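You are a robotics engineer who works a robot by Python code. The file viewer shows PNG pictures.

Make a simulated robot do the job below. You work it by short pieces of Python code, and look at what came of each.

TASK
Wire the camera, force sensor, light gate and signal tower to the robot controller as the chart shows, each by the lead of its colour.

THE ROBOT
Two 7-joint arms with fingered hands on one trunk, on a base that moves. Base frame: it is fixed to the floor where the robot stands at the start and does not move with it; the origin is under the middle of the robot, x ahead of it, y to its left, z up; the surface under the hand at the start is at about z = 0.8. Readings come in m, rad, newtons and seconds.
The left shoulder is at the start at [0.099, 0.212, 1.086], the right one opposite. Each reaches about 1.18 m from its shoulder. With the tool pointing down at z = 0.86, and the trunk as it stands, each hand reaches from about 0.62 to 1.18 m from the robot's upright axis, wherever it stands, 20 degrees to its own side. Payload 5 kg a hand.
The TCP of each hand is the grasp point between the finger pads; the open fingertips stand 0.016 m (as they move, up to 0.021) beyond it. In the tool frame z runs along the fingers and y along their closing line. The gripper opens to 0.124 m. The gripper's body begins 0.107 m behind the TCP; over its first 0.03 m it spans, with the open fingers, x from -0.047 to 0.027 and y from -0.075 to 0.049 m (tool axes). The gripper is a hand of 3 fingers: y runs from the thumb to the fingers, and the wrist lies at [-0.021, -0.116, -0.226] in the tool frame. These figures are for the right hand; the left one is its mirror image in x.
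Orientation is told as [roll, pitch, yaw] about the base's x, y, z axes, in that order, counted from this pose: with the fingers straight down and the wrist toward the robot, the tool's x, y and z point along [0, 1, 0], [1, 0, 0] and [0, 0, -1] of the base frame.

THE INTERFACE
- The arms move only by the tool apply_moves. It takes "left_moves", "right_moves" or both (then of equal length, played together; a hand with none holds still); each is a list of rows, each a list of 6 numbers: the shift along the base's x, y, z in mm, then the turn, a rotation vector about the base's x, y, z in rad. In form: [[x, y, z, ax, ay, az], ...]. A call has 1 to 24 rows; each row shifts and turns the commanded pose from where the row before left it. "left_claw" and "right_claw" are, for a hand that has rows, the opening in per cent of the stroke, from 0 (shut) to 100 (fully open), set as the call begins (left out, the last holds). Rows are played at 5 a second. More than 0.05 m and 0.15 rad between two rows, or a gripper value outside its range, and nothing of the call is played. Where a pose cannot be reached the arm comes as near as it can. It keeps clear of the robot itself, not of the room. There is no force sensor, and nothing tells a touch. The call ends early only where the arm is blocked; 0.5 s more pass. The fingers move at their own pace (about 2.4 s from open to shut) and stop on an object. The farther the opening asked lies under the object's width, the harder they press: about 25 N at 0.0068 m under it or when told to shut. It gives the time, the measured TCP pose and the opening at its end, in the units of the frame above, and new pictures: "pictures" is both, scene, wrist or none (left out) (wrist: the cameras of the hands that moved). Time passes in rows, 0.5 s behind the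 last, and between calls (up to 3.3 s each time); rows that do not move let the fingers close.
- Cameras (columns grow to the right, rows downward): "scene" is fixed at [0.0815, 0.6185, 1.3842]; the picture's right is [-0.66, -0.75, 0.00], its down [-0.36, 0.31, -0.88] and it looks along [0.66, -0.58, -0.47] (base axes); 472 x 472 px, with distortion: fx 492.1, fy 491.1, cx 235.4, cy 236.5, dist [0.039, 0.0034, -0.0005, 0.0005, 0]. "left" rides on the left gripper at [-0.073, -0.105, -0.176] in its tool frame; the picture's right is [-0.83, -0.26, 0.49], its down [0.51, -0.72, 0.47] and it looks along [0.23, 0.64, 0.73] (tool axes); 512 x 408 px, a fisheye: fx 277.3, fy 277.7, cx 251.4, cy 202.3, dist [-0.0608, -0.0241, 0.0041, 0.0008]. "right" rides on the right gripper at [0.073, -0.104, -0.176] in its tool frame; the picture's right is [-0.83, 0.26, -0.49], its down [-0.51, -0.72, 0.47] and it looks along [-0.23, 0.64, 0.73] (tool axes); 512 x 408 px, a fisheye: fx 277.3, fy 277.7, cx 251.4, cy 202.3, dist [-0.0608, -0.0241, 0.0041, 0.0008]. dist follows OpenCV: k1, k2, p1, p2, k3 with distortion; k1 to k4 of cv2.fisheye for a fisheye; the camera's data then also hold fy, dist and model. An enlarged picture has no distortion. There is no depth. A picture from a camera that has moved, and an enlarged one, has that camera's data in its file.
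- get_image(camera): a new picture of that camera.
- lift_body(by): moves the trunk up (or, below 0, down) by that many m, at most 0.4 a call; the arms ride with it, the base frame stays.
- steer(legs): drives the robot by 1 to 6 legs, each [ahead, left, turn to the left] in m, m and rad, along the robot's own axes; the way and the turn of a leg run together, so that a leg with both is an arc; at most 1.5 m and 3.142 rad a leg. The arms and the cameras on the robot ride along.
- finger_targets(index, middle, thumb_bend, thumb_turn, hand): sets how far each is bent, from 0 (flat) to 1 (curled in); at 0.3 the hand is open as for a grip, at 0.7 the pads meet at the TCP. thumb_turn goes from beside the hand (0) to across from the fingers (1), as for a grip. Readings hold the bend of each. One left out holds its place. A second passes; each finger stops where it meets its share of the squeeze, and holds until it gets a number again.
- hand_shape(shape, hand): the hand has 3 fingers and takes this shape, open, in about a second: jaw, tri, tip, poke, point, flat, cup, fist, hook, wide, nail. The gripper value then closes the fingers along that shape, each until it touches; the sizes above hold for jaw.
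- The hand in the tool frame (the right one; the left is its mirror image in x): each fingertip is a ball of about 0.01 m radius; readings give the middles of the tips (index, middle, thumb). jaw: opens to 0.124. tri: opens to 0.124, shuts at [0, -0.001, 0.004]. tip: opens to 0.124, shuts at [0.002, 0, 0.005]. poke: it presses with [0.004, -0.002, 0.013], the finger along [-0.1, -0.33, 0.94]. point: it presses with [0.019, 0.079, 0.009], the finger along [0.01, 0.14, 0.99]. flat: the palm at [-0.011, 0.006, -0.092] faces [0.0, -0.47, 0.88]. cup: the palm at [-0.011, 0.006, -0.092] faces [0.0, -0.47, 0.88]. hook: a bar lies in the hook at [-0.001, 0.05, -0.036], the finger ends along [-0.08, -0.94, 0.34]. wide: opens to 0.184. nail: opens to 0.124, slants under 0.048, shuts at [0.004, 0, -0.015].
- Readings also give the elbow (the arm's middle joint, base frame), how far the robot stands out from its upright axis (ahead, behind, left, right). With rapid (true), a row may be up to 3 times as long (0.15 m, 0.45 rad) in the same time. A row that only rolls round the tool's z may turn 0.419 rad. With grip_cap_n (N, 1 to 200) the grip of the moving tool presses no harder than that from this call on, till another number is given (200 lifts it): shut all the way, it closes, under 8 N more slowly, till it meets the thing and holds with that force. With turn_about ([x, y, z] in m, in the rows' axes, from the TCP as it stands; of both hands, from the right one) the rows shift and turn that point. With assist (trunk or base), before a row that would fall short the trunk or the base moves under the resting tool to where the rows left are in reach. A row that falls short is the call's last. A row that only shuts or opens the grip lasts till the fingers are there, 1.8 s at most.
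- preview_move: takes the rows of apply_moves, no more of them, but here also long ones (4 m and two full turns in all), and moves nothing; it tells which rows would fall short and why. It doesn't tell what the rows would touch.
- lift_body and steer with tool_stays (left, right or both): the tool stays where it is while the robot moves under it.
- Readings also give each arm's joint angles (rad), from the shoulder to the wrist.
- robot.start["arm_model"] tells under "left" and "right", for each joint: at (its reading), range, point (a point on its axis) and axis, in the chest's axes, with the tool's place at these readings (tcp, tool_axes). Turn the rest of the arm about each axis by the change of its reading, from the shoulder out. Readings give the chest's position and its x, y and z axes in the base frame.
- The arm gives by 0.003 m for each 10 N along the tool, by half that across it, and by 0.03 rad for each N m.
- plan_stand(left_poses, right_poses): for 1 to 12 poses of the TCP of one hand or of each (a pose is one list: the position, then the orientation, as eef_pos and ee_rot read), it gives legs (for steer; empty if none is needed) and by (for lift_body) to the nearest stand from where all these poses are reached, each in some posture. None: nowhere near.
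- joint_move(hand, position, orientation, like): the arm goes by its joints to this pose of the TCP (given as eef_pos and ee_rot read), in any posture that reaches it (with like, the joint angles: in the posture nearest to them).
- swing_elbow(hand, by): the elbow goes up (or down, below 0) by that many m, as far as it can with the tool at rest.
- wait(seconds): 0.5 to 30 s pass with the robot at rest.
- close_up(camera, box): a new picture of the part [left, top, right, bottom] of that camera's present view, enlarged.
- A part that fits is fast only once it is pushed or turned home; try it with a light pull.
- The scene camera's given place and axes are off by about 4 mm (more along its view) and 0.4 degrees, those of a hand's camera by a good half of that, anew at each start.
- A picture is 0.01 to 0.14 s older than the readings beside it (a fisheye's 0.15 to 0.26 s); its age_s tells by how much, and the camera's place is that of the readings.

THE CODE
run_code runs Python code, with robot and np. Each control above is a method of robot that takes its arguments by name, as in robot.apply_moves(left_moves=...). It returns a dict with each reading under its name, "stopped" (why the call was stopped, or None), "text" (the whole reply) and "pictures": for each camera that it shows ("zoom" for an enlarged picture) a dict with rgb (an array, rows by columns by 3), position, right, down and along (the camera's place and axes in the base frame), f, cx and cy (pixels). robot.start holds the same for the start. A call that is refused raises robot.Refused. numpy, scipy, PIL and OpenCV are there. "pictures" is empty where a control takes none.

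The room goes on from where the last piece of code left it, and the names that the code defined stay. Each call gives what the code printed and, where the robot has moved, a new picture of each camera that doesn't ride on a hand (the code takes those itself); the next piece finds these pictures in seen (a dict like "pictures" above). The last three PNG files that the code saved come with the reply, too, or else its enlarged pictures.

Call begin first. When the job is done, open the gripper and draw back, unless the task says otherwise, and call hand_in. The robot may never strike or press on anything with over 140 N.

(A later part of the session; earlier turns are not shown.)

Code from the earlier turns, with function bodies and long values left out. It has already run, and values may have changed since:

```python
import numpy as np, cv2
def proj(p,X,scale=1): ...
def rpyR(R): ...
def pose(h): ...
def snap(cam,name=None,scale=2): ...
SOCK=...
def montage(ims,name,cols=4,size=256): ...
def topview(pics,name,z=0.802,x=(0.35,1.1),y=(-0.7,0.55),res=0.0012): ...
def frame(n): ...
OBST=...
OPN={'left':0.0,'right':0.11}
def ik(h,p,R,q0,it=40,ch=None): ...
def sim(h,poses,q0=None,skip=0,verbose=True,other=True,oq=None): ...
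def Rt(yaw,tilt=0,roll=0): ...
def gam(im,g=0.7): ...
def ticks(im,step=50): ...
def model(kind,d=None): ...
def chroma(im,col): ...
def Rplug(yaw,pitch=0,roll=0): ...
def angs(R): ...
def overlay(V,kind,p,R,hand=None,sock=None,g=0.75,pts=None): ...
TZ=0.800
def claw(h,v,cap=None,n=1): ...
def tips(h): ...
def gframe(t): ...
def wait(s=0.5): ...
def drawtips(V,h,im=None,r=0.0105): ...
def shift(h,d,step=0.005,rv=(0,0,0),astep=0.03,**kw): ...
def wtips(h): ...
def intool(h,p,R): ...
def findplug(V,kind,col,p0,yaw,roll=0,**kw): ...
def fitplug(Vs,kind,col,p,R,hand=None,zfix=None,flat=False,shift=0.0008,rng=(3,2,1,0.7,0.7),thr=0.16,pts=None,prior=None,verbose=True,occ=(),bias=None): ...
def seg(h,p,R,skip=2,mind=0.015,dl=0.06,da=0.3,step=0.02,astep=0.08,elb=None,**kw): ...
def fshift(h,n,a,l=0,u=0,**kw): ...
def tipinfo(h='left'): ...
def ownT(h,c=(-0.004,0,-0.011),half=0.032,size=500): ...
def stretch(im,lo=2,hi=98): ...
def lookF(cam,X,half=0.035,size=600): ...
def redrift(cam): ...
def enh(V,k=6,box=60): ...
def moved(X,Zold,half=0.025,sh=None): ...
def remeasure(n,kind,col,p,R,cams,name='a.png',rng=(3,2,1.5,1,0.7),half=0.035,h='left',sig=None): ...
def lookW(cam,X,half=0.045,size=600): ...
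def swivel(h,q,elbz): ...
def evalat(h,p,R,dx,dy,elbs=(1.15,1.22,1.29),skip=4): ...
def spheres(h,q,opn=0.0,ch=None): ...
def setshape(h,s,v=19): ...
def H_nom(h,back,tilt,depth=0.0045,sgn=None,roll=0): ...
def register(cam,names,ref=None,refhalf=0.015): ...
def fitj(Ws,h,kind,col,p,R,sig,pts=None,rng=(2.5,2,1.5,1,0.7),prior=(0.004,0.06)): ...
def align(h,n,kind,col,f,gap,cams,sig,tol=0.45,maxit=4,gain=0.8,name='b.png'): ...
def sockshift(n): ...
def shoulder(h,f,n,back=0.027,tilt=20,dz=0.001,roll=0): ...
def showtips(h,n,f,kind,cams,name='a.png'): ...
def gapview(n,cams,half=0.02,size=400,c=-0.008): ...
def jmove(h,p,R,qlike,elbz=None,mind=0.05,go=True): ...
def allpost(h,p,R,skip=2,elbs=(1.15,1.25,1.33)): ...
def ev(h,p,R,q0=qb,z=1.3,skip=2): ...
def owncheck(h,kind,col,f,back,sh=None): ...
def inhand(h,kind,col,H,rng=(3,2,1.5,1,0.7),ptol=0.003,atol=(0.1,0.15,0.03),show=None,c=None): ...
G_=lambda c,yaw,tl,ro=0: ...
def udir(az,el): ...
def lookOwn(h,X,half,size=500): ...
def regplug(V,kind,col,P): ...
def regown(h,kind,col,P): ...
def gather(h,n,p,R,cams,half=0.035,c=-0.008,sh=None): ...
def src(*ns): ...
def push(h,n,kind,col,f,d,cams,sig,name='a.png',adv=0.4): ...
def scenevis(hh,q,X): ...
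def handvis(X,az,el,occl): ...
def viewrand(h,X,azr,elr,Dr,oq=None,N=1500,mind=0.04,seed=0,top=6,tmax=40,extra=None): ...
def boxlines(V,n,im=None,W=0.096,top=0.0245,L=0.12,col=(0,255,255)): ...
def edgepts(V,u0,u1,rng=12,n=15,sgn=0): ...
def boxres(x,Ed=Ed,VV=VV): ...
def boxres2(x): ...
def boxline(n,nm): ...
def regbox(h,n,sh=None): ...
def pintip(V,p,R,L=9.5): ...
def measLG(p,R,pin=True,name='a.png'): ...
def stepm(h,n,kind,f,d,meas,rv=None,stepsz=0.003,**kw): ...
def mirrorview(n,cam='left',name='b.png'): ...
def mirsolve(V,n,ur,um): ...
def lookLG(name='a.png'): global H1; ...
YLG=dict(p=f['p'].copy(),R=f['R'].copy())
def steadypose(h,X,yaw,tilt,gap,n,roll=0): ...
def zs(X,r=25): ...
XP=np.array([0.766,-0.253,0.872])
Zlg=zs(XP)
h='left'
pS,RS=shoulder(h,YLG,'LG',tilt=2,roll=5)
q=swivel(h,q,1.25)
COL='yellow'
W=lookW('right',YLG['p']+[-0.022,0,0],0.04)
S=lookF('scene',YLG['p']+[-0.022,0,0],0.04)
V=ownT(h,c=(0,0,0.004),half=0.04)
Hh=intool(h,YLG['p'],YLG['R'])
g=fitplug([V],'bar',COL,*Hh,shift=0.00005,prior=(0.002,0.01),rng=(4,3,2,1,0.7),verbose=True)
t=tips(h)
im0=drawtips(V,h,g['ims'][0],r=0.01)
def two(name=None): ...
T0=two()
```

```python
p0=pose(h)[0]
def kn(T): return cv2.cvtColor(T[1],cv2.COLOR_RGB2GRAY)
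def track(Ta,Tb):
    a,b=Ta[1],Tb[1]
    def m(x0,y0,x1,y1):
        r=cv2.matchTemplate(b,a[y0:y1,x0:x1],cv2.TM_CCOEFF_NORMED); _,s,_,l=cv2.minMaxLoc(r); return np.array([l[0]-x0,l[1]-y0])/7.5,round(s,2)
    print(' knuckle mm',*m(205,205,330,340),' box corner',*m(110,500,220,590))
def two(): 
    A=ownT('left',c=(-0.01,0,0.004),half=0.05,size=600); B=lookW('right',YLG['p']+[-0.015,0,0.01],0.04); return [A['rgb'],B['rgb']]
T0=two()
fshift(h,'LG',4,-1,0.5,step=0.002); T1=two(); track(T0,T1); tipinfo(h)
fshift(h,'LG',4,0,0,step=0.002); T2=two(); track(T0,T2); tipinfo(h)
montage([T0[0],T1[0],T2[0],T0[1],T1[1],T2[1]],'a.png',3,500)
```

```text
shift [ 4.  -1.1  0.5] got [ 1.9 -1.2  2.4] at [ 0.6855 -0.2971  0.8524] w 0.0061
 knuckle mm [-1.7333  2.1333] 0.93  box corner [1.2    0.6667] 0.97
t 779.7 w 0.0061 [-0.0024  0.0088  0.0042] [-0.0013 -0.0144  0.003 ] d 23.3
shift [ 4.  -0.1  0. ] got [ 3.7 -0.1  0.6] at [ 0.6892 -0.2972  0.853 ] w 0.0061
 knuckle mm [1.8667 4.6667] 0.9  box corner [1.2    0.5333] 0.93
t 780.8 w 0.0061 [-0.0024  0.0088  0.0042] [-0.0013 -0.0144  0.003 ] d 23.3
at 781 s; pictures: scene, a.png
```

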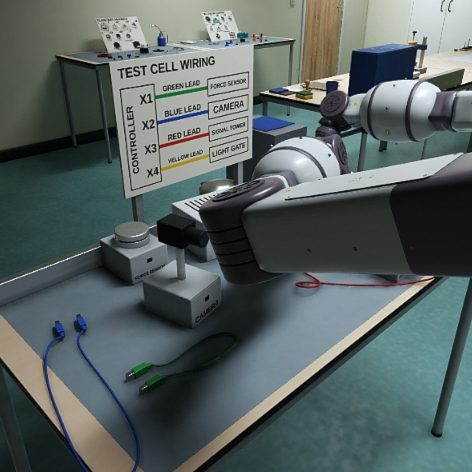

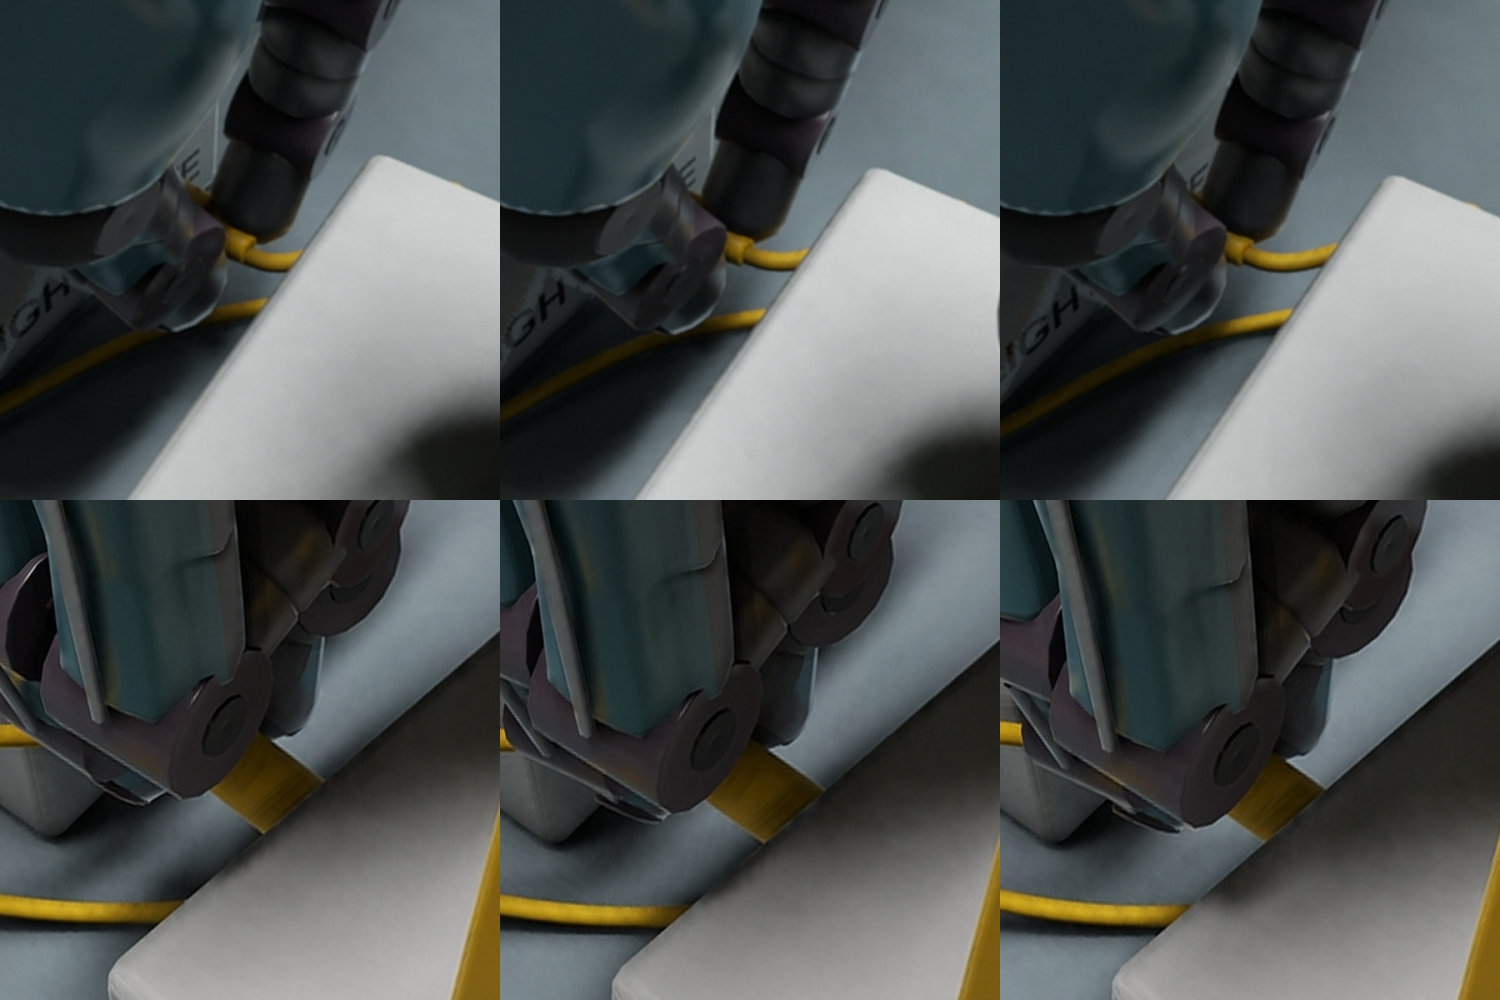

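```python
fshift(h,'LG',3,0.5,0,step=0.0015); T3=two(); track(T0,T3); tipinfo(h)
fshift(h,'LG',-6,0,0,step=0.002); T4=two(); track(T0,T4)
claw(h,0,cap=4); fshift(h,'LG',-3,0,0,step=0.0015); T5=two(); track(T0,T5); tipinfo(h)
claw(h,20,cap=200); wait(0.5)
p,R=pose(h); seg(h,p+[0,0,0.05],R,skip=2,mind=0.005,step=0.01); wait(0.5)
V=lookW('left',np.array(SOCK['LG'])+[-0.015,0,0],0.03); montage([T3[0],T3[1],gam(V['rgb'])],'a.png',3,600)
```

```text
shift [3.  0.4 0. ] got [ 1.5 -0.8 -0.5] at [ 0.6907 -0.298   0.8525] w 0.0061
 knuckle mm [2.2667 6.1333] 0.85  box corner [2.9333 0.6667] 0.89
t 782.2 w 0.0061 [-0.0024  0.0088  0.0042] [-0.0013 -0.0144  0.003 ] d 23.3
shift [-6.   0.2  0. ] got [-1.   1.1  0.1] at [ 0.6897 -0.2969  0.8526] w 0.0056
 knuckle mm [3.3333 3.0667] 0.93  box corner [ 3.2 -0.4] 0.92
shift [-3.   0.1  0. ] got [-2.2  0.6 -0.7] at [ 0.6879 -0.296   0.852 ] w 0.0044
 knuckle mm [-0.5333  3.2   ] 0.9  box corner [ 3.2    -0.5333] 0.93
t 785.7 w 0.0044 [-0.0032  0.0103  0.0049] [ 0.0001 -0.0146  0.0033] d 25.2
left [ 0.687  -0.2973  0.9013] [  1.4  -8.1 -88.9] w 0.0241 q [1.578, 0.148, -1.442, 1.36, 1.517, -0.827, -0.497] elb [0.5014, 0.2452, 1.1276] t 789.4
  clear [(0.033, 'tower', 'hand9'), (0.045, 'lg', 'hand3')]
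at 790 s; pictures: scene, a.png
```

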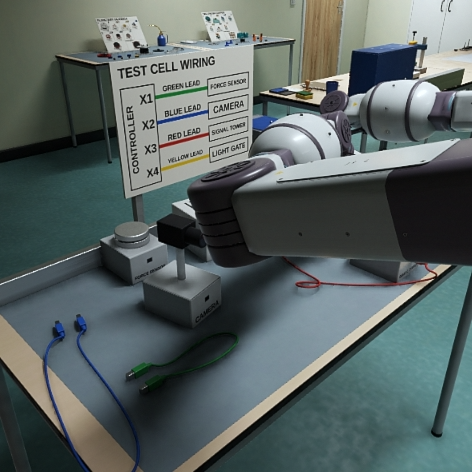

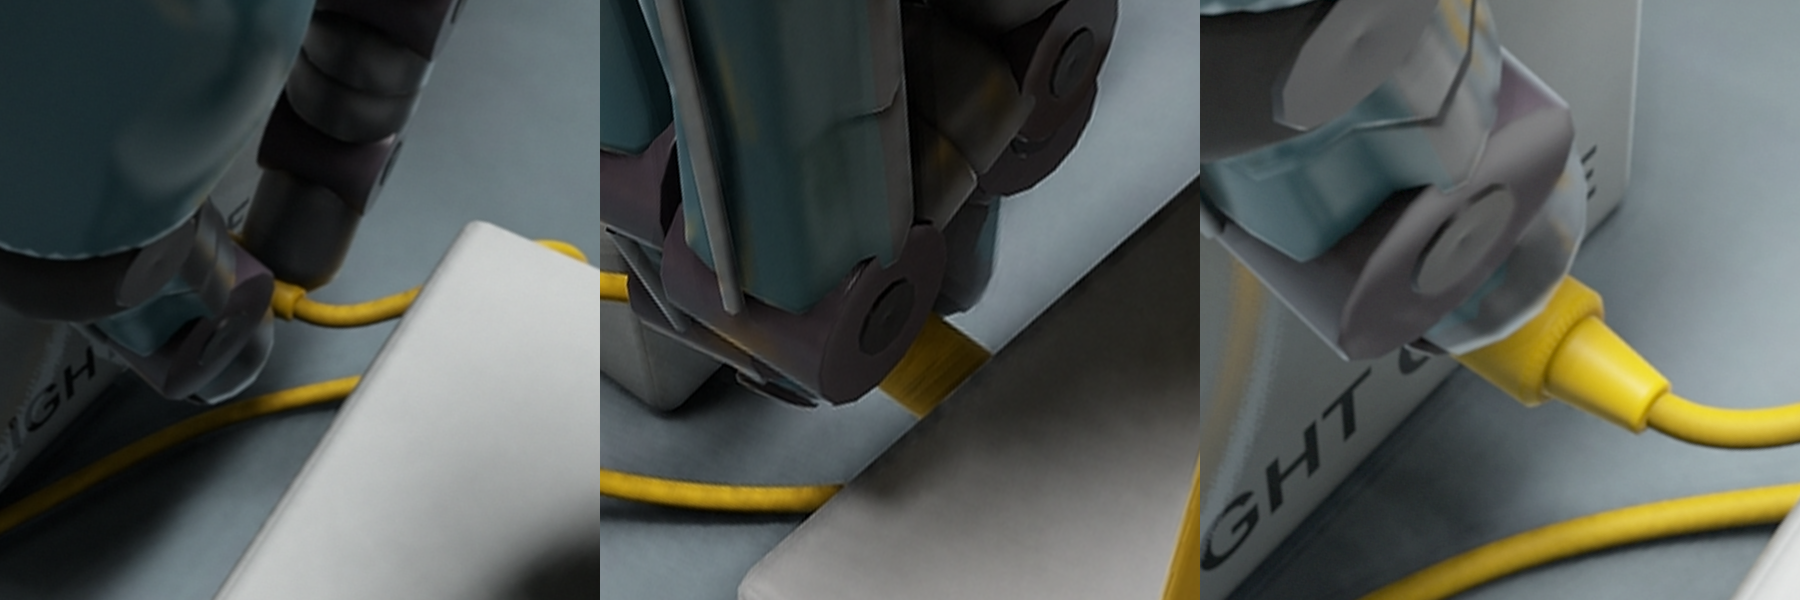

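```python
p,R=pose(h); seg(h,p+[0,0.02,0.09],R,skip=0,mind=0.02); seg(h,p+[0,0.16,0.14],R,skip=0,mind=0.02); wait(0.5)
fshift('right','LG',8,step=0.003); p,R=pose('right'); seg('right',p+[0.004,-0.01,0.08],R,skip=0,mind=0.003,step=0.015); seg('right',p+[-0.02,-0.08,0.2],R,skip=0,mind=0.02); wait(0.5)
Xc=np.array(SOCK['LG'])+[-0.012,0,0]
montage([gam(lookW('left',Xc,0.03)['rgb']),lookF('scene',Xc,0.03)['rgb']],'a.png',2,600); snap('left','b.png');0
```

```text
left [ 0.6859 -0.2769  0.9914] [  1.6  -8.1 -88.9] w 0.0241 q [1.681, 0.202, -1.408, 1.459, 1.566, -0.895, -0.421] elb [0.5187, 0.2745, 1.1782] t 791.8
  clear [(0.042, 'rightfore4', 'hand8'), (0.049, 'tower', 'hand3')]
left [ 0.6879 -0.1367  1.0411] [  1.5  -7.8 -88.9] w 0.0241 q [1.707, 0.463, -1.337, 1.649, 1.677, -0.986, -0.487] elb [0.4872, 0.3956, 1.191] t 795.7
  clear [(0.093, 'tower', 'hand2'), (0.135, 'lgp', 'hand0')]
shift [ 8.  -0.3  0. ] got [ 6.4 -1.9  0. ] at [ 0.8533 -0.3039  0.8592] w 0.0
right [ 0.8575 -0.3128  0.9395] [ 9.5 -0.1 80.1] w 0.0 q [1.66, 0.607, -1.216, 0.764, -1.203, 1.489, 1.874] elb [0.4562, -0.4579, 1.1908] t 799.7
  clear [(0.055, 'lgp', 'hand3'), (0.058, 'lg', 'hand0')]
right [ 0.8326 -0.3853  1.0584] [ 9.5 -0.1 80.1] w 0.0 q [1.77, 0.735, -1.189, 0.848, -1.178, 1.635, 1.93] elb [0.4296, -0.5069, 1.2433] t 802.6
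  clear [(0.096, 'lgp', 'hand0'), (0.171, 'chart', 'hand9')]
at 803 s; pictures: scene, a.png, b.png
```

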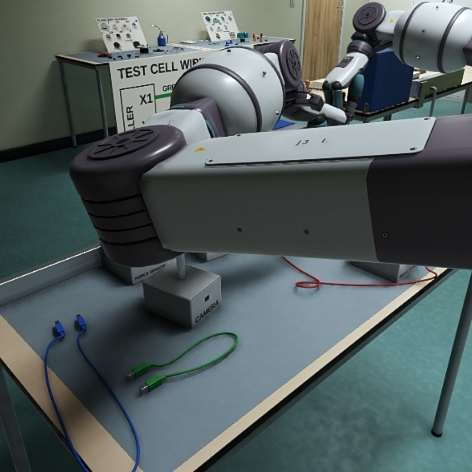

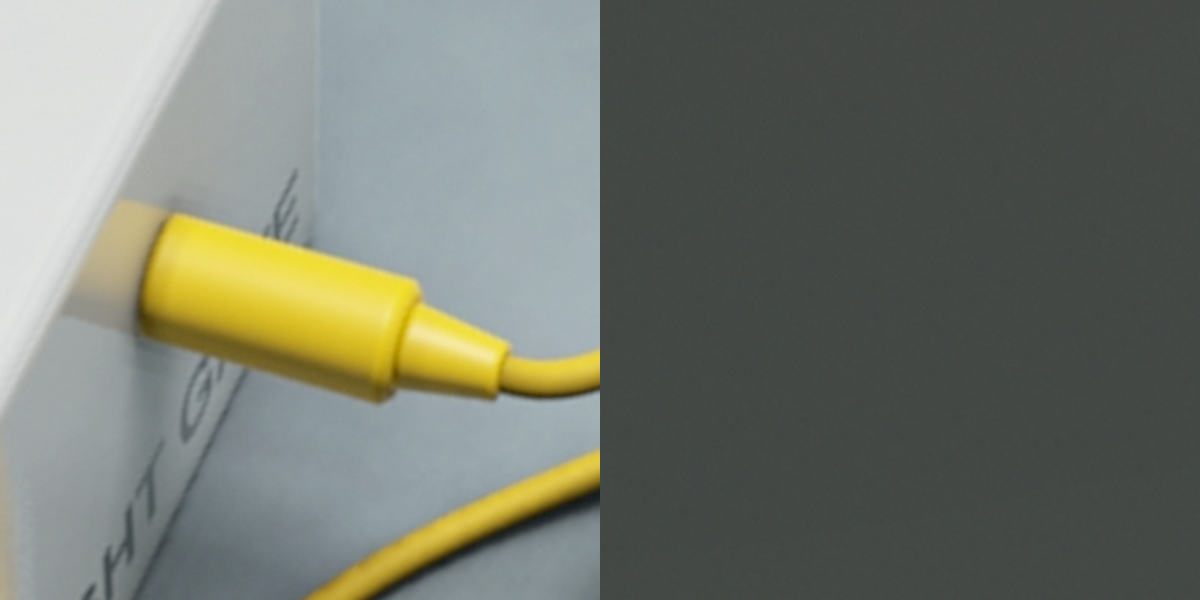

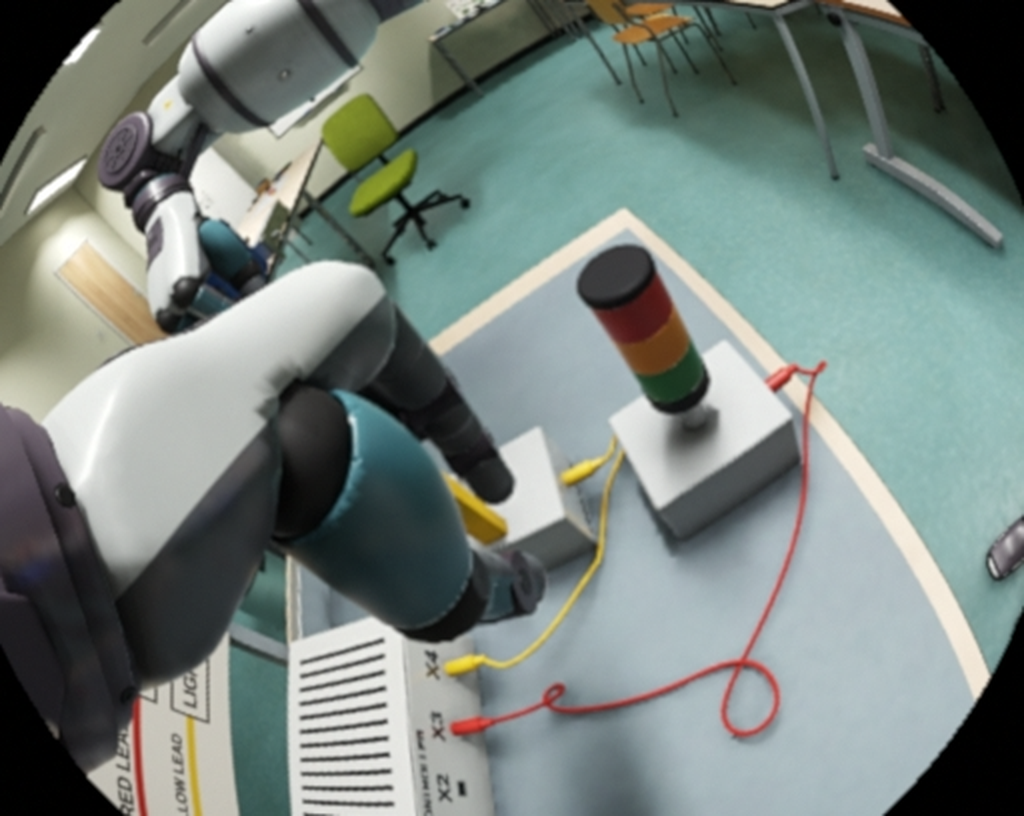

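```python
SOCK['LG']=np.array(SOCK['LG'])+[0.001,0,0]
OBST['yelLG']=('box',np.array(SOCK['LG'])-frame('LG')[:,0]*0.022,frame('LG'),np.array([0.022,0.0065,0.0065]))
ims=[lookF('scene',X,0.03,600)['rgb'] for X in ([0.6187,0.342,0.807],[0.658,0.343,0.807],[0.865,0.395,0.807],[0.86,0.355,0.807])]
ims+=[stretch(lookF('scene',SOCK['CAM'],0.014,600)['rgb']),stretch(lookW('left',SOCK['X2'],0.014,600)['rgb'])]
montage(ims,'a.png',3,600)
```

```text
at 803 s; pictures: a.png
```

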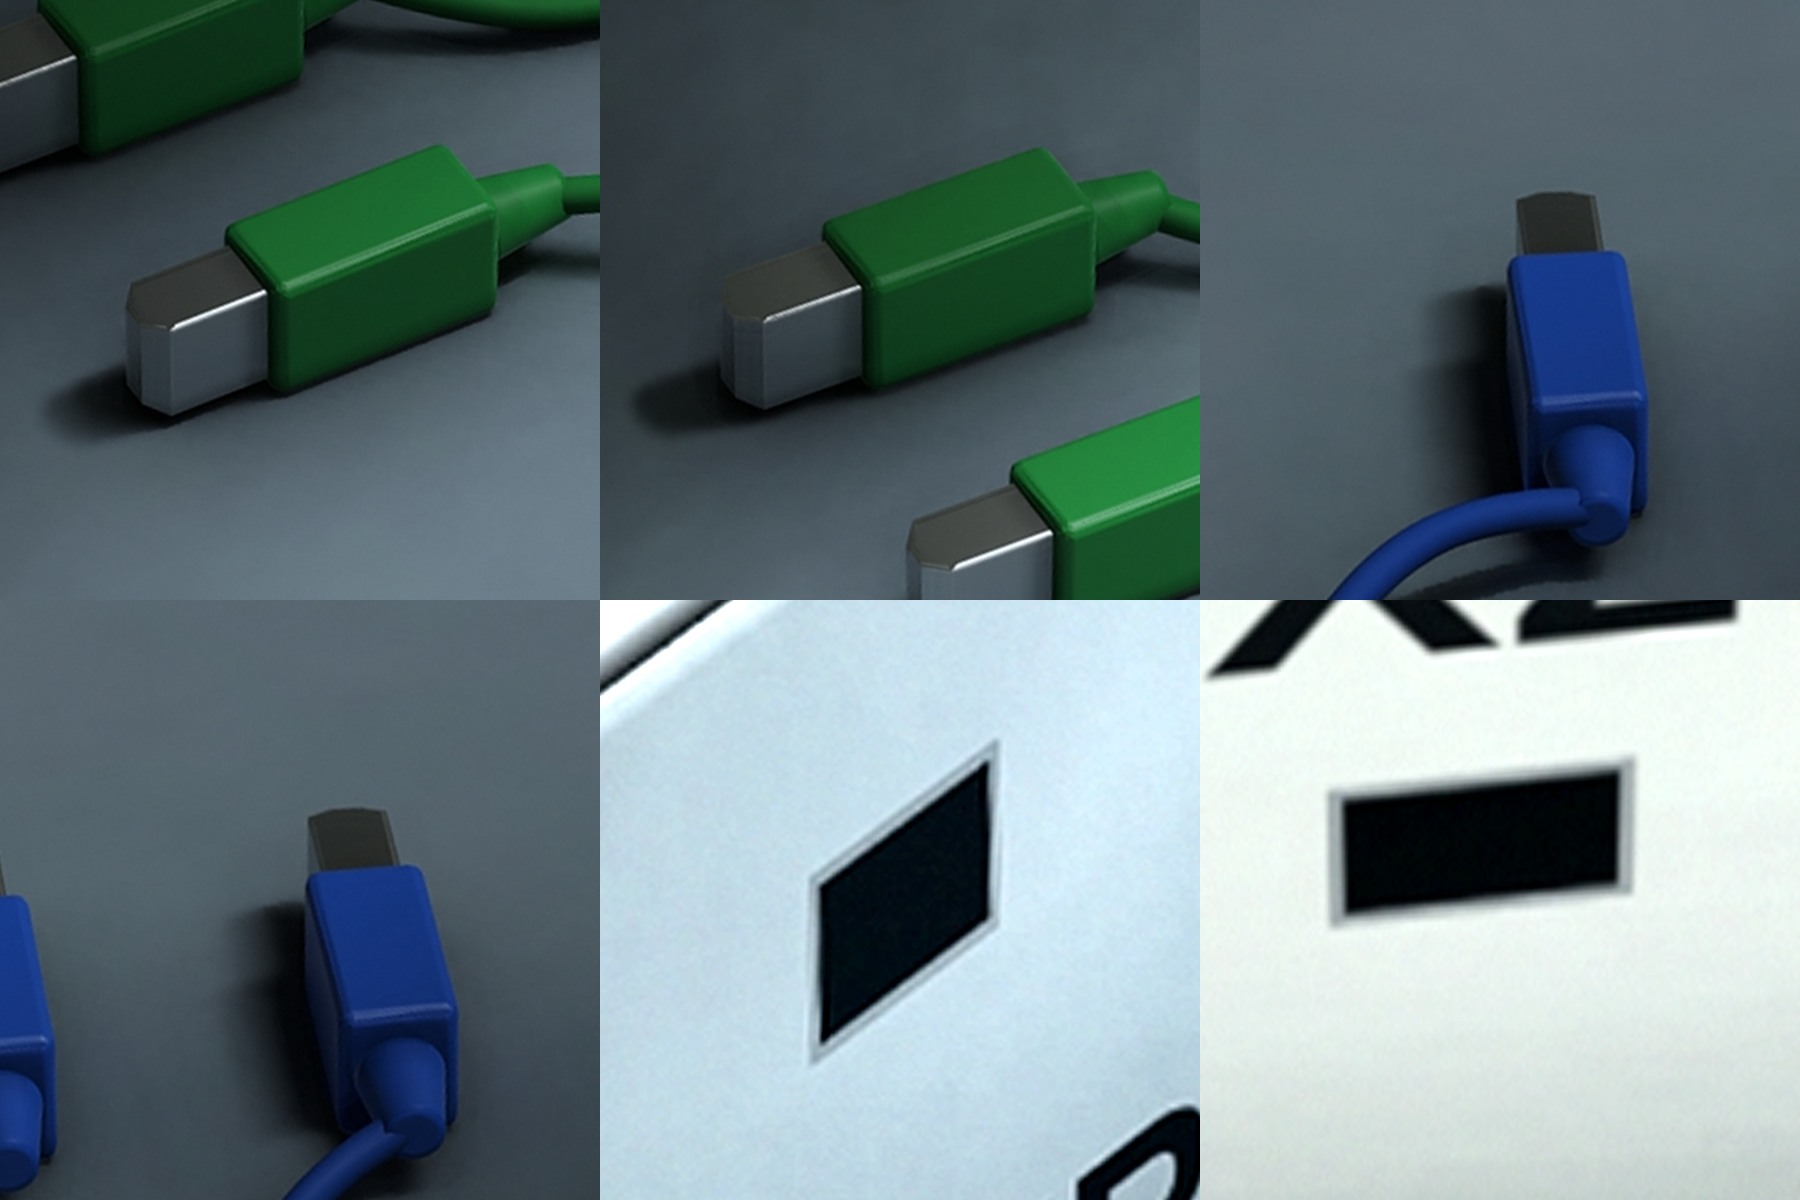

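```python
ims=[]; PL={}
for nm,col,xy,yaw in (('G1','green',(0.6187,0.3465),92),('G2','green',(0.658,0.348),92),('B1','blue',(0.87,0.395),0),('B2','blue',(0.865,0.355),0)):
    V=lookF('scene',[xy[0],xy[1],0.807]-Rplug(yaw)[:,0]*0.012,0.04,500); PL[nm]=findplug([V],'rj',col,xy,yaw,roll=90,shift=0.0001); ims.append(ticks(PL[nm]['ims'][0]))
montage(ims,'a.png',4,450); topview([(snap('scene'),-1,1)],'b.png',x=(0.45,1.05),y=(-0.1,0.55),res=0.0008)
```

```text
fit [0.6195 0.3472 0.8073] [91.8 -0.  89.7] n [108] med 0.01 offs [[0.0, -0.0]] bias [0.01]
fit [0.6591 0.3484 0.8073] [91.7 -0.  89.6] n [111] med 0.01 offs [[0.0, -0.0]] bias [0.02]
fit [0.8612 0.3885 0.8073] [-12.7   0.1  86. ] n [98] med 0.19 offs [[-0.0, -0.0]] bias [-0.01]
fit [0.8535 0.3508 0.8073] [-10.8  -0.1  91.4] n [101] med 0.05 offs [[0.0, 0.0]] bias [0.04]
at 803 s; pictures: a.png, b.png
```

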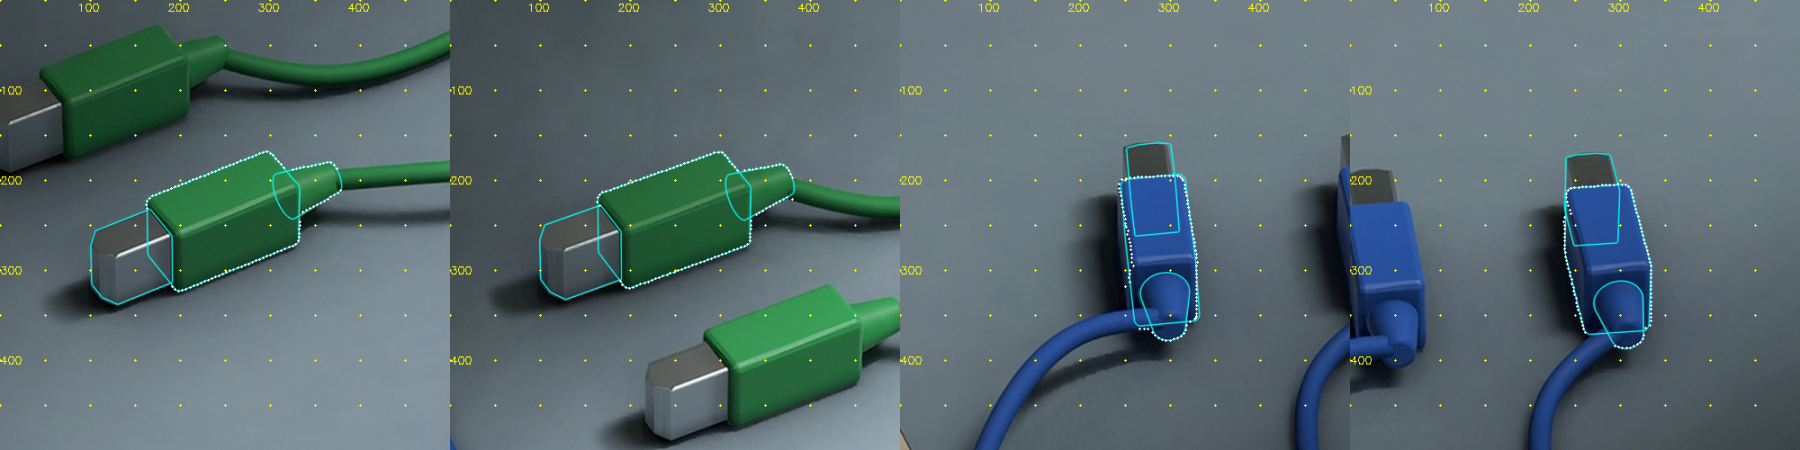

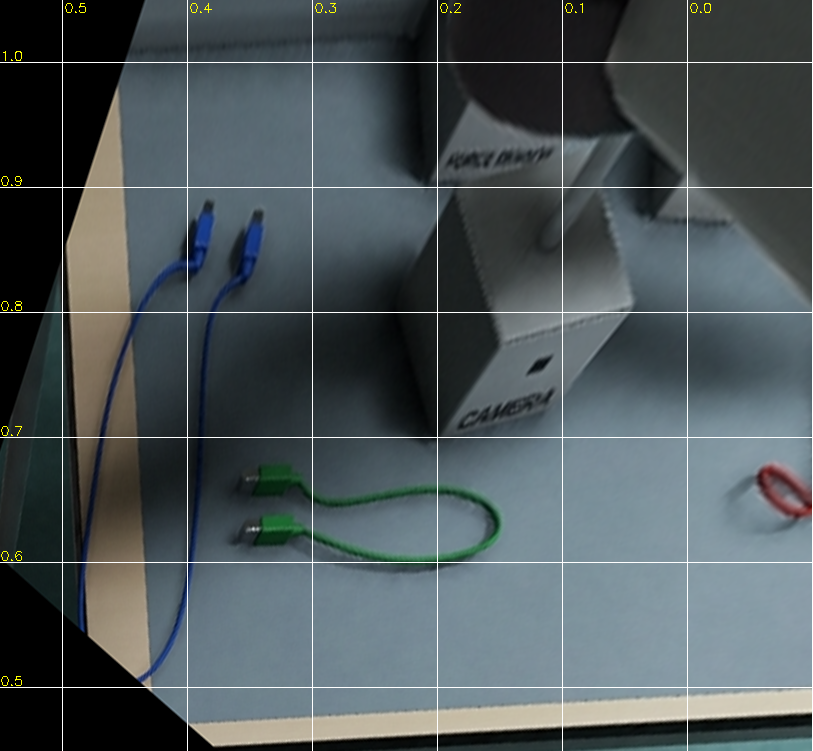

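```python
h='left'; claw(h,0,cap=200); wait(1.0); tipinfo(h); OPN[h]=0
t=tips(h); mS,GS=gframe(t)
def tippose(h,c,yaw,tilt=0):
    m,G=gframe(tips(h)); R=Rt(yaw,tilt)@G.T; return np.array(c)-R@m,R
cG=(PL['G1']['p']+PL['G2']['p'])/2-Rplug(92)[:,0]*0.012
for yw in (-88,92):
    p,R=tippose(h,[cG[0],cG[1],0.8135],yw); print(np.degrees(rpyR(R)).round(1))
    q,res=sim(h,[([0.62,0.0,1.12],pose(h)[1]),(p+[-0.02,0,0.3],R),(p+[0,0,0.1],R),(p+[0,0,0.02],R)],skip=0)
```

```text
t 806.4 w 0.0 [-0.0039  0.006   0.0044] [ 0.0009 -0.0072  0.0026] d 14.2
[ -2.5  -6.9 -67.9]
[0.62 0.   1.12] err 0.000 path (0.111, 'tower', 'hand2') end [(0.173, 'camhead', 'hand1'), (0.214, 'scenecam', 'upper3'), (0.232, 'tower', 'hand2')] q [ 1.74  0.77 -1.24  1.94  1.81 -1.07 -0.47] elb [0.42 0.52 1.23]
[0.6213 0.3362 1.117 ] err 0.000 path (0.05, 'scenecam', 'upper5') end [(0.05, 'scenecam', 'upper5'), (0.182, 'camhead', 'hand0'), (0.235, 'campost', 'hand0')] q [ 1.64  1.33 -1.14  1.87  2.06 -1.14 -0.72] elb [0.2  0.67 1.26]
[0.6413 0.3362 0.917 ] err 0.000 path (0.053, 'scenecam', 'upper5') end [(0.095, 'scenecam', 'upper4'), (0.101, 'table', 'hand1'), (0.115, 'camhead', 'hand4')] q [ 1.41  1.25 -1.26  1.76  2.01 -0.89 -0.96] elb [0.22 0.66 1.21]
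[0.6413 0.3362 0.837 ] err 0.000 path (0.021, 'table', 'hand1') end [(0.021, 'table', 'hand1'), (0.093, 'cambox', 'hand4'), (0.116, 'scenecam', 'upper4')] q [ 1.32  1.2  -1.29  1.68  2.02 -0.81 -1.07] elb [0.23 0.65 1.18]
[ -2.5  -6.9 112.1]
[0.62 0.   1.12] err 0.000 path (0.111, 'tower', 'hand2') end [(0.173, 'camhead', 'hand1'), (0.214, 'scenecam', 'upper3'), (0.232, 'tower', 'hand2')] q [ 1.74  0.77 -1.24  1.94  1.81 -1.07 -0.47] elb [0.42 0.52 1.23]
[0.6181 0.3353 1.117 ] err 0.078 path (0.115, 'camhead', 'hand1') end [(0.169, 'camhead', 'hand1'), (0.183, 'scenecam', 'upper4'), (0.229, 'campost', 'hand1')] q [ 2.44  0.75 -2.16  2.01  1.69 -1.99 -2.98] elb [0.39 0.52 1.45]
[0.6381 0.3353 0.917 ] err 1.103 path (-0.062, 'scenecam', 'fore3') end [(0.102, 'camhead', 'fore7'), (0.117, 'table', 'hand0'), (0.159, 'cambox', 'hand3')] q [-0.71  2.54  0.53  1.92  1.6  -1.47 -2.98] elb [0.43 0.47 1.46]
[0.6381 0.3353 0.837 ] err 0.590 path (0.016, 'camhead', 'fore7') end [(0.016, 'camhead', 'fore7'), (0.02, 'table', 'hand1'), (0.061, 'campost', 'hand13')] q [-1.01  2.55  0.73  1.81  1.45 -1.58 -2.98] elb [0.46 0.46 1.34]
at 806 s; pictures: scene
```

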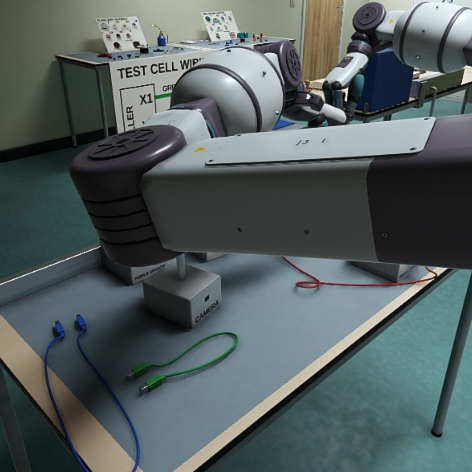

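```python
pT,RT=tippose(h,[cG[0],cG[1],0.8135],-88)
seg(h,[0.62,0.0,1.12],pose(h)[1],skip=0,mind=0.04,elb=1.17)
seg(h,pT+[-0.02,-0.03,0.26],RT,skip=0,mind=0.04,elb=1.13)
seg(h,pT+[0,0,0.08],RT,skip=0,mind=0.04,elb=1.1); seg(h,pT+[0,0,0.022],RT,skip=0,mind=0.015,step=0.015); wait(0.5)
def ownfit(h,kind,col,f,c=(0,0,0.015),half=0.045,sh=None,z=True):
    V=ownT(h,c=c,half=half); Hh=intool(h,f['p'],f['R']); t,Q=pose(h)
    g=fitplug([V],kind,col,*Hh,shift=0.00005,prior=(0.002,0.02),rng=(4,3,2,1,0.7),verbose=False); pw=t+Q@g['p']
    print('own: plug minus known (mm)',((pw-f['p'])*1000).round(1),angs(Q@g['R']))
    if sh is not None: sh.append(drawtips(V,h,g['ims'][0],r=0.01))
    return pw-f['p']
sh=[]; ownfit(h,'rj','green',PL['G1'],sh=sh); sh.append(lookF('scene',cG+[0,0,0.01],0.05,500)['rgb']); montage(sh,'a.png',2,600); print(wtips(h),cG)
```

```text
left [ 0.6202 -0.0005  1.1202] [  1.3  -7.7 -88.9] w 0.0 q [1.611, 0.728, -1.068, 1.936, 1.726, -1.185, -0.445] elb [0.4175, 0.5079, 1.1872] t 810.7
  clear [(0.173, 'camhead', 'hand1'), (0.229, 'scenecam', 'upper3')]
left [0.6212 0.306  1.0763] [ -2.3  -7.  -67.8] w 0.0 q [1.054, 1.117, -0.459, 1.913, 1.787, -1.314, -0.606] elb [0.2219, 0.6345, 1.139] t 819.0
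  clear [(0.137, 'camhead', 'hand0'), (0.14, 'scenecam', 'upper4')]
left [0.6427 0.3357 0.8973] [ -2.8  -6.7 -67.8] w 0.0 q [0.843, 1.044, -0.499, 1.735, 1.709, -1.173, -0.874] elb [0.1972, 0.6172, 1.0801] t 823.1
  clear [(0.081, 'table', 'hand1'), (0.109, 'cambox', 'hand2')]
left [0.6409 0.3356 0.8382] [ -2.8  -6.7 -67.8] w 0.0 q [0.787, 1.004, -0.513, 1.681, 1.682, -1.127, -0.948] elb [0.1943, 0.6041, 1.0565] t 824.3
  clear [(0.022, 'table', 'hand1'), (0.093, 'cambox', 'hand4')]
own: plug minus known (mm) [0.7 0.4 1.1] [92.   0.5 90.5]
[[0.6394 0.3281 0.8349]
 [0.651  0.3525 0.9074]
 [0.6389 0.3422 0.8349]] [0.6397 0.3358 0.8073]
at 825 s; pictures: scene, a.png
```

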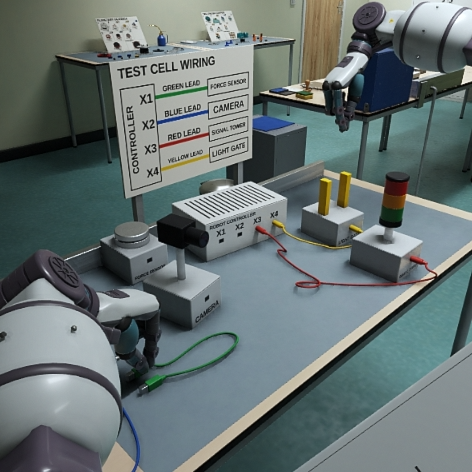

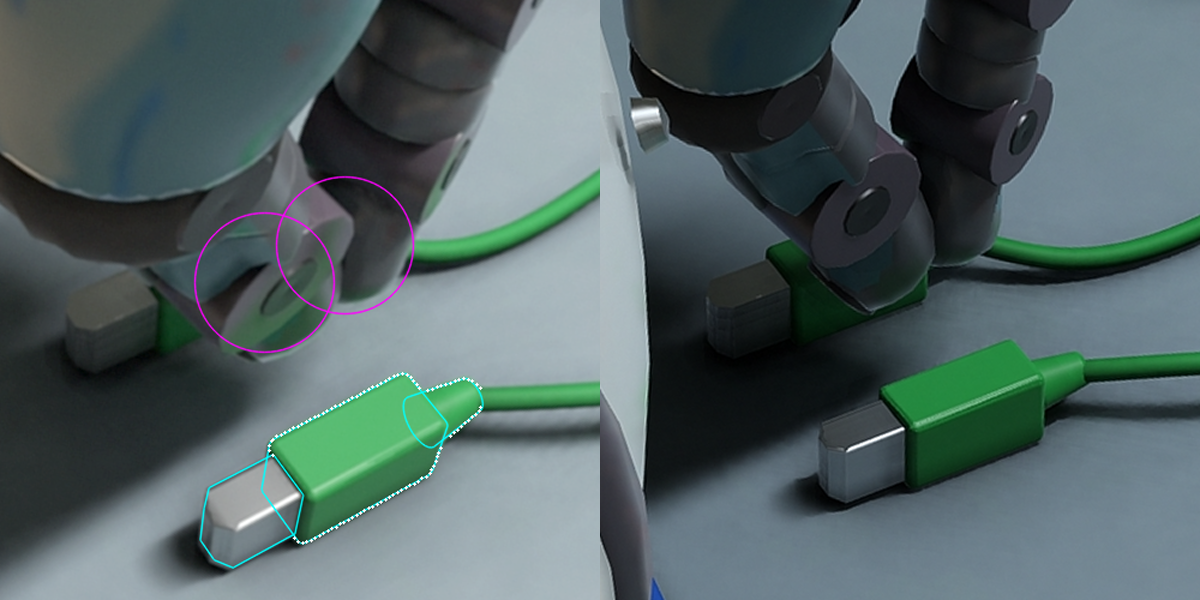

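```python
def tipmid(h): w=wtips(h); return (w[0]+w[2])/2
def topple(h,f,side,pathuz=((-20.5,13.8),(-12,20),(-3,22.5)),off=np.zeros(3),sh=None,cam='scene'):
    """side=+1 tips the plug to its left"""
    ax=f['R'][:,0].copy(); ax[2]=0; ax/=np.linalg.norm(ax); u=np.cross([0,0,1.],ax)*side; piv=f['p']-ax*0.012+u*0.00575; piv[2]=TZ; cur=tipmid(h)-off
    for a,z in pathuz:
        tg=piv+u*a/1000+[0,0,z/1000]; shift(h,tg-cur,step=0.003); cur=tg
        if sh is not None: sh.append(lookF('scene',piv+[0,0,0.01],0.035,450)['rgb'] if cam=='scene' else ownT(h,c=(0,0,0.012),half=0.04,size=450)['rgb'])
shift(h,[0,0.0005,-0.021],step=0.005); print(wtips(h)[[0,2]])
sh=[]; topple(h,PL['G1'],+1,sh=sh); montage(sh,'a.png',3,500)
```

```text
shift [  0.    0.5 -21. ] got [ -2.2   1.4 -20.7] at [0.6386 0.337  0.8177] w 0.0
[[0.6372 0.3295 0.8142]
 [0.6367 0.3436 0.8143]]
shift [-2.4 -0.9 -0.4] got [-1.5 -1.   0.3] at [0.6371 0.336  0.818 ] w 0.0
shift [-8.5 -0.3  6.2] got [-7.3 -0.3  4.8] at [0.6298 0.3357 0.8228] w 0.0
shift [-9.  -0.3  2.5] got [-9.  -0.7  3.6] at [0.6208 0.335  0.8264] w 0.0
at 831 s; pictures: scene, a.png
```

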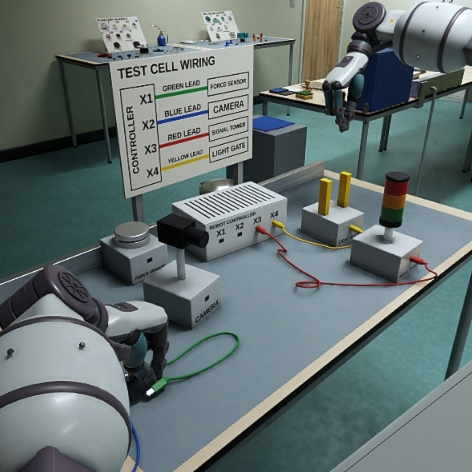

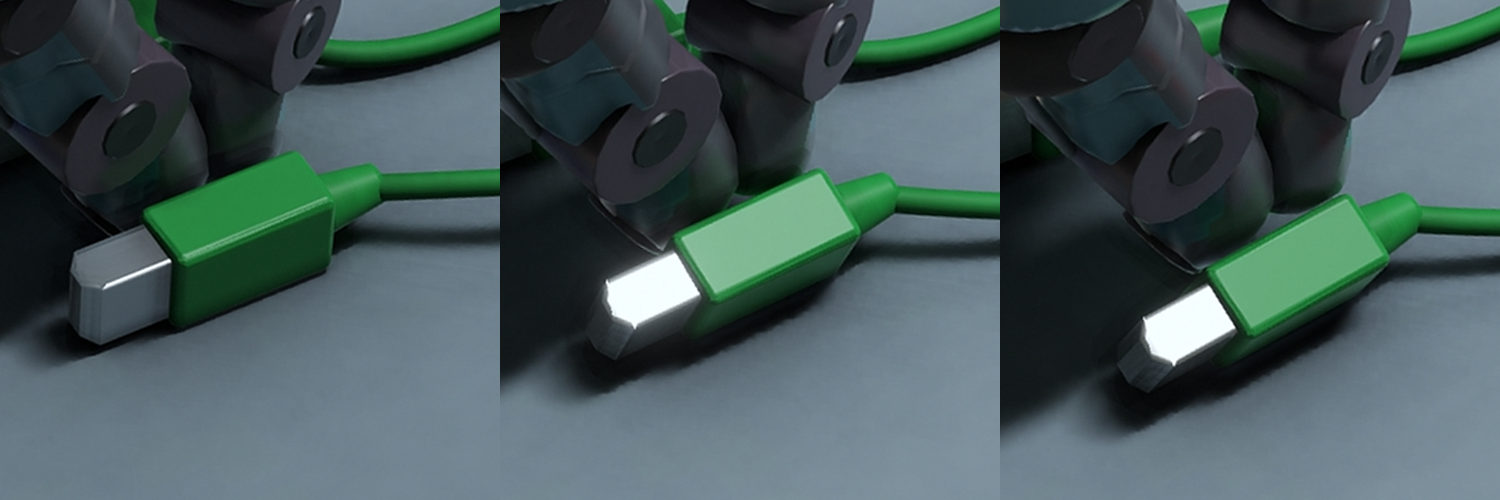

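```python
def fitany(Vs,col,p,yaw,rolls,name=None,**kw):
    best=None
    for ro in rolls:
        R=Rplug(yaw,0,ro); pp=np.array(p,float); pp[2]=TZ+abs(R[2,1])*0.0073+abs(R[2,2])*0.00575
        g=fitplug(Vs,'rj',col,pp,R,zfix=pp[2],flat=True,shift=0.0001,rng=(4,3,2,1,0.7),verbose=False); C=chroma(Vs[0]['rgb'],col)
        m=np.zeros(C.shape,np.uint8)
        for pt in model('rj')[:2]: cv2.fillConvexPoly(m,cv2.convexHull(proj(Vs[0],g['p']+pt@g['R'].T).round().astype(np.int32)),1)
        ring=cv2.dilate(m,np.ones((9,9),np.uint8))-m; sc=(C[m>0]>0.15).mean()-(C[ring>0]>0.15).mean()
        if best is None or sc>best[0]: best=(sc,g)
    g=best[1]; print('fitany %.2f'%best[0],g['p'],angs(g['R'])); return g
V=lookF('scene',[0.610,0.335,0.81],0.035,500); g=fitany([V],'green',[0.6105,0.347,0.809],92,(50,60)); sh=[g['ims'][0]]; print(wtips(h)[[0,2]])
for i in range(2):
    shift(h,[-0.004,0,0.001],step=0.002); sh.append(lookF('scene',[0.610,0.335,0.81],0.035,500)['rgb'])
montage(sh,'a.png',3,500)
```

```text
fitany 0.46 [0.6066 0.3461 0.8092] [98.  -0.  52.2]
[[0.6194 0.3275 0.8229]
 [0.6189 0.3416 0.823 ]]
shift [-4.  0.  1.] got [-4.  -0.2  1. ] at [0.6168 0.3348 0.8274] w 0.0
shift [-4.  0.  1.] got [-5.7  0.8 -0.9] at [0.6111 0.3356 0.8265] w 0.0
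at 835 s; pictures: scene, a.png
```

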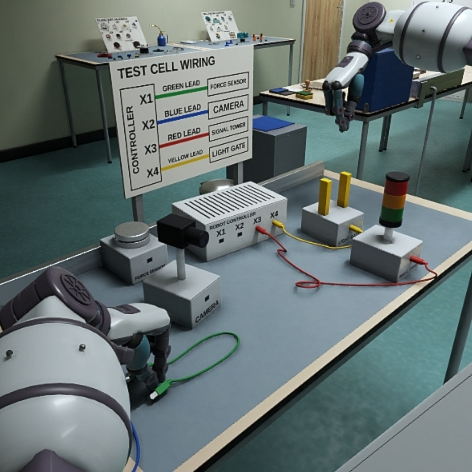

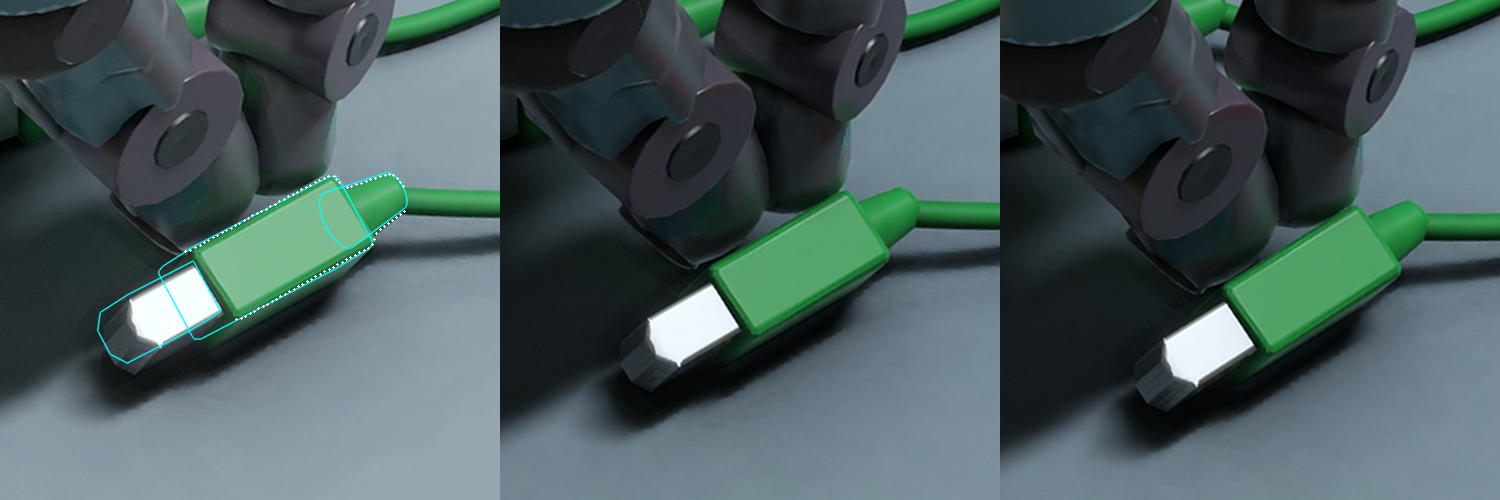

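```python
sh=[]
for i in range(3):
    shift(h,[-0.003,0,0.002],step=0.0015); sh.append(lookF('scene',[0.600,0.335,0.81],0.035,500)['rgb'])
montage(sh,'a.png',3,500); print(wtips(h)[[0,2]])
```

```text
shift [-3.  0.  2.] got [-1.3 -2.   4.1] at [0.6098 0.3336 0.8306] w 0.0
shift [-3.  0.  2.] got [-2.3  1.   1.1] at [0.6075 0.3346 0.8317] w 0.0
shift [-3.  0.  2.] got [-3.1  1.1  1.3] at [0.6044 0.3357 0.833 ] w 0.0
[[0.6023 0.3296 0.8283]
 [0.6026 0.3461 0.827 ]]
at 840 s; pictures: scene, a.png
```

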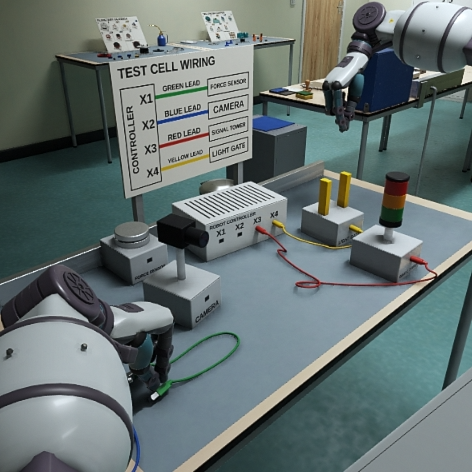

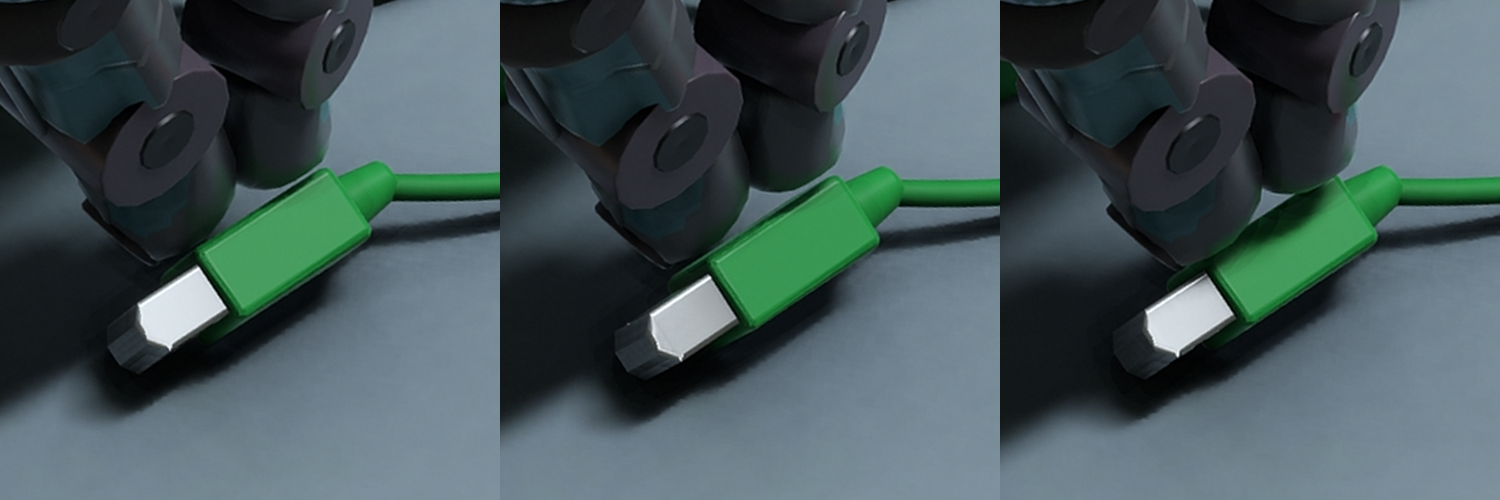

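```python
shift(h,[0,0,0.015],step=0.005); sh=[lookF('scene',[0.600,0.335,0.81],0.035,500)['rgb']]; wait(3); V=lookF('scene',[0.600,0.335,0.81],0.035,500); sh.append(V['rgb']); sh.append(lookF('scene',[0.63,0.24,0.81],0.11,500)['rgb']); montage(sh,'a.png',3,600)
```

```text
shift [ 0.  0. 15.] got [ 0.1  0.2 16.8] at [0.6045 0.3359 0.8498] w 0.0
at 848 s; pictures: scene, a.png
```

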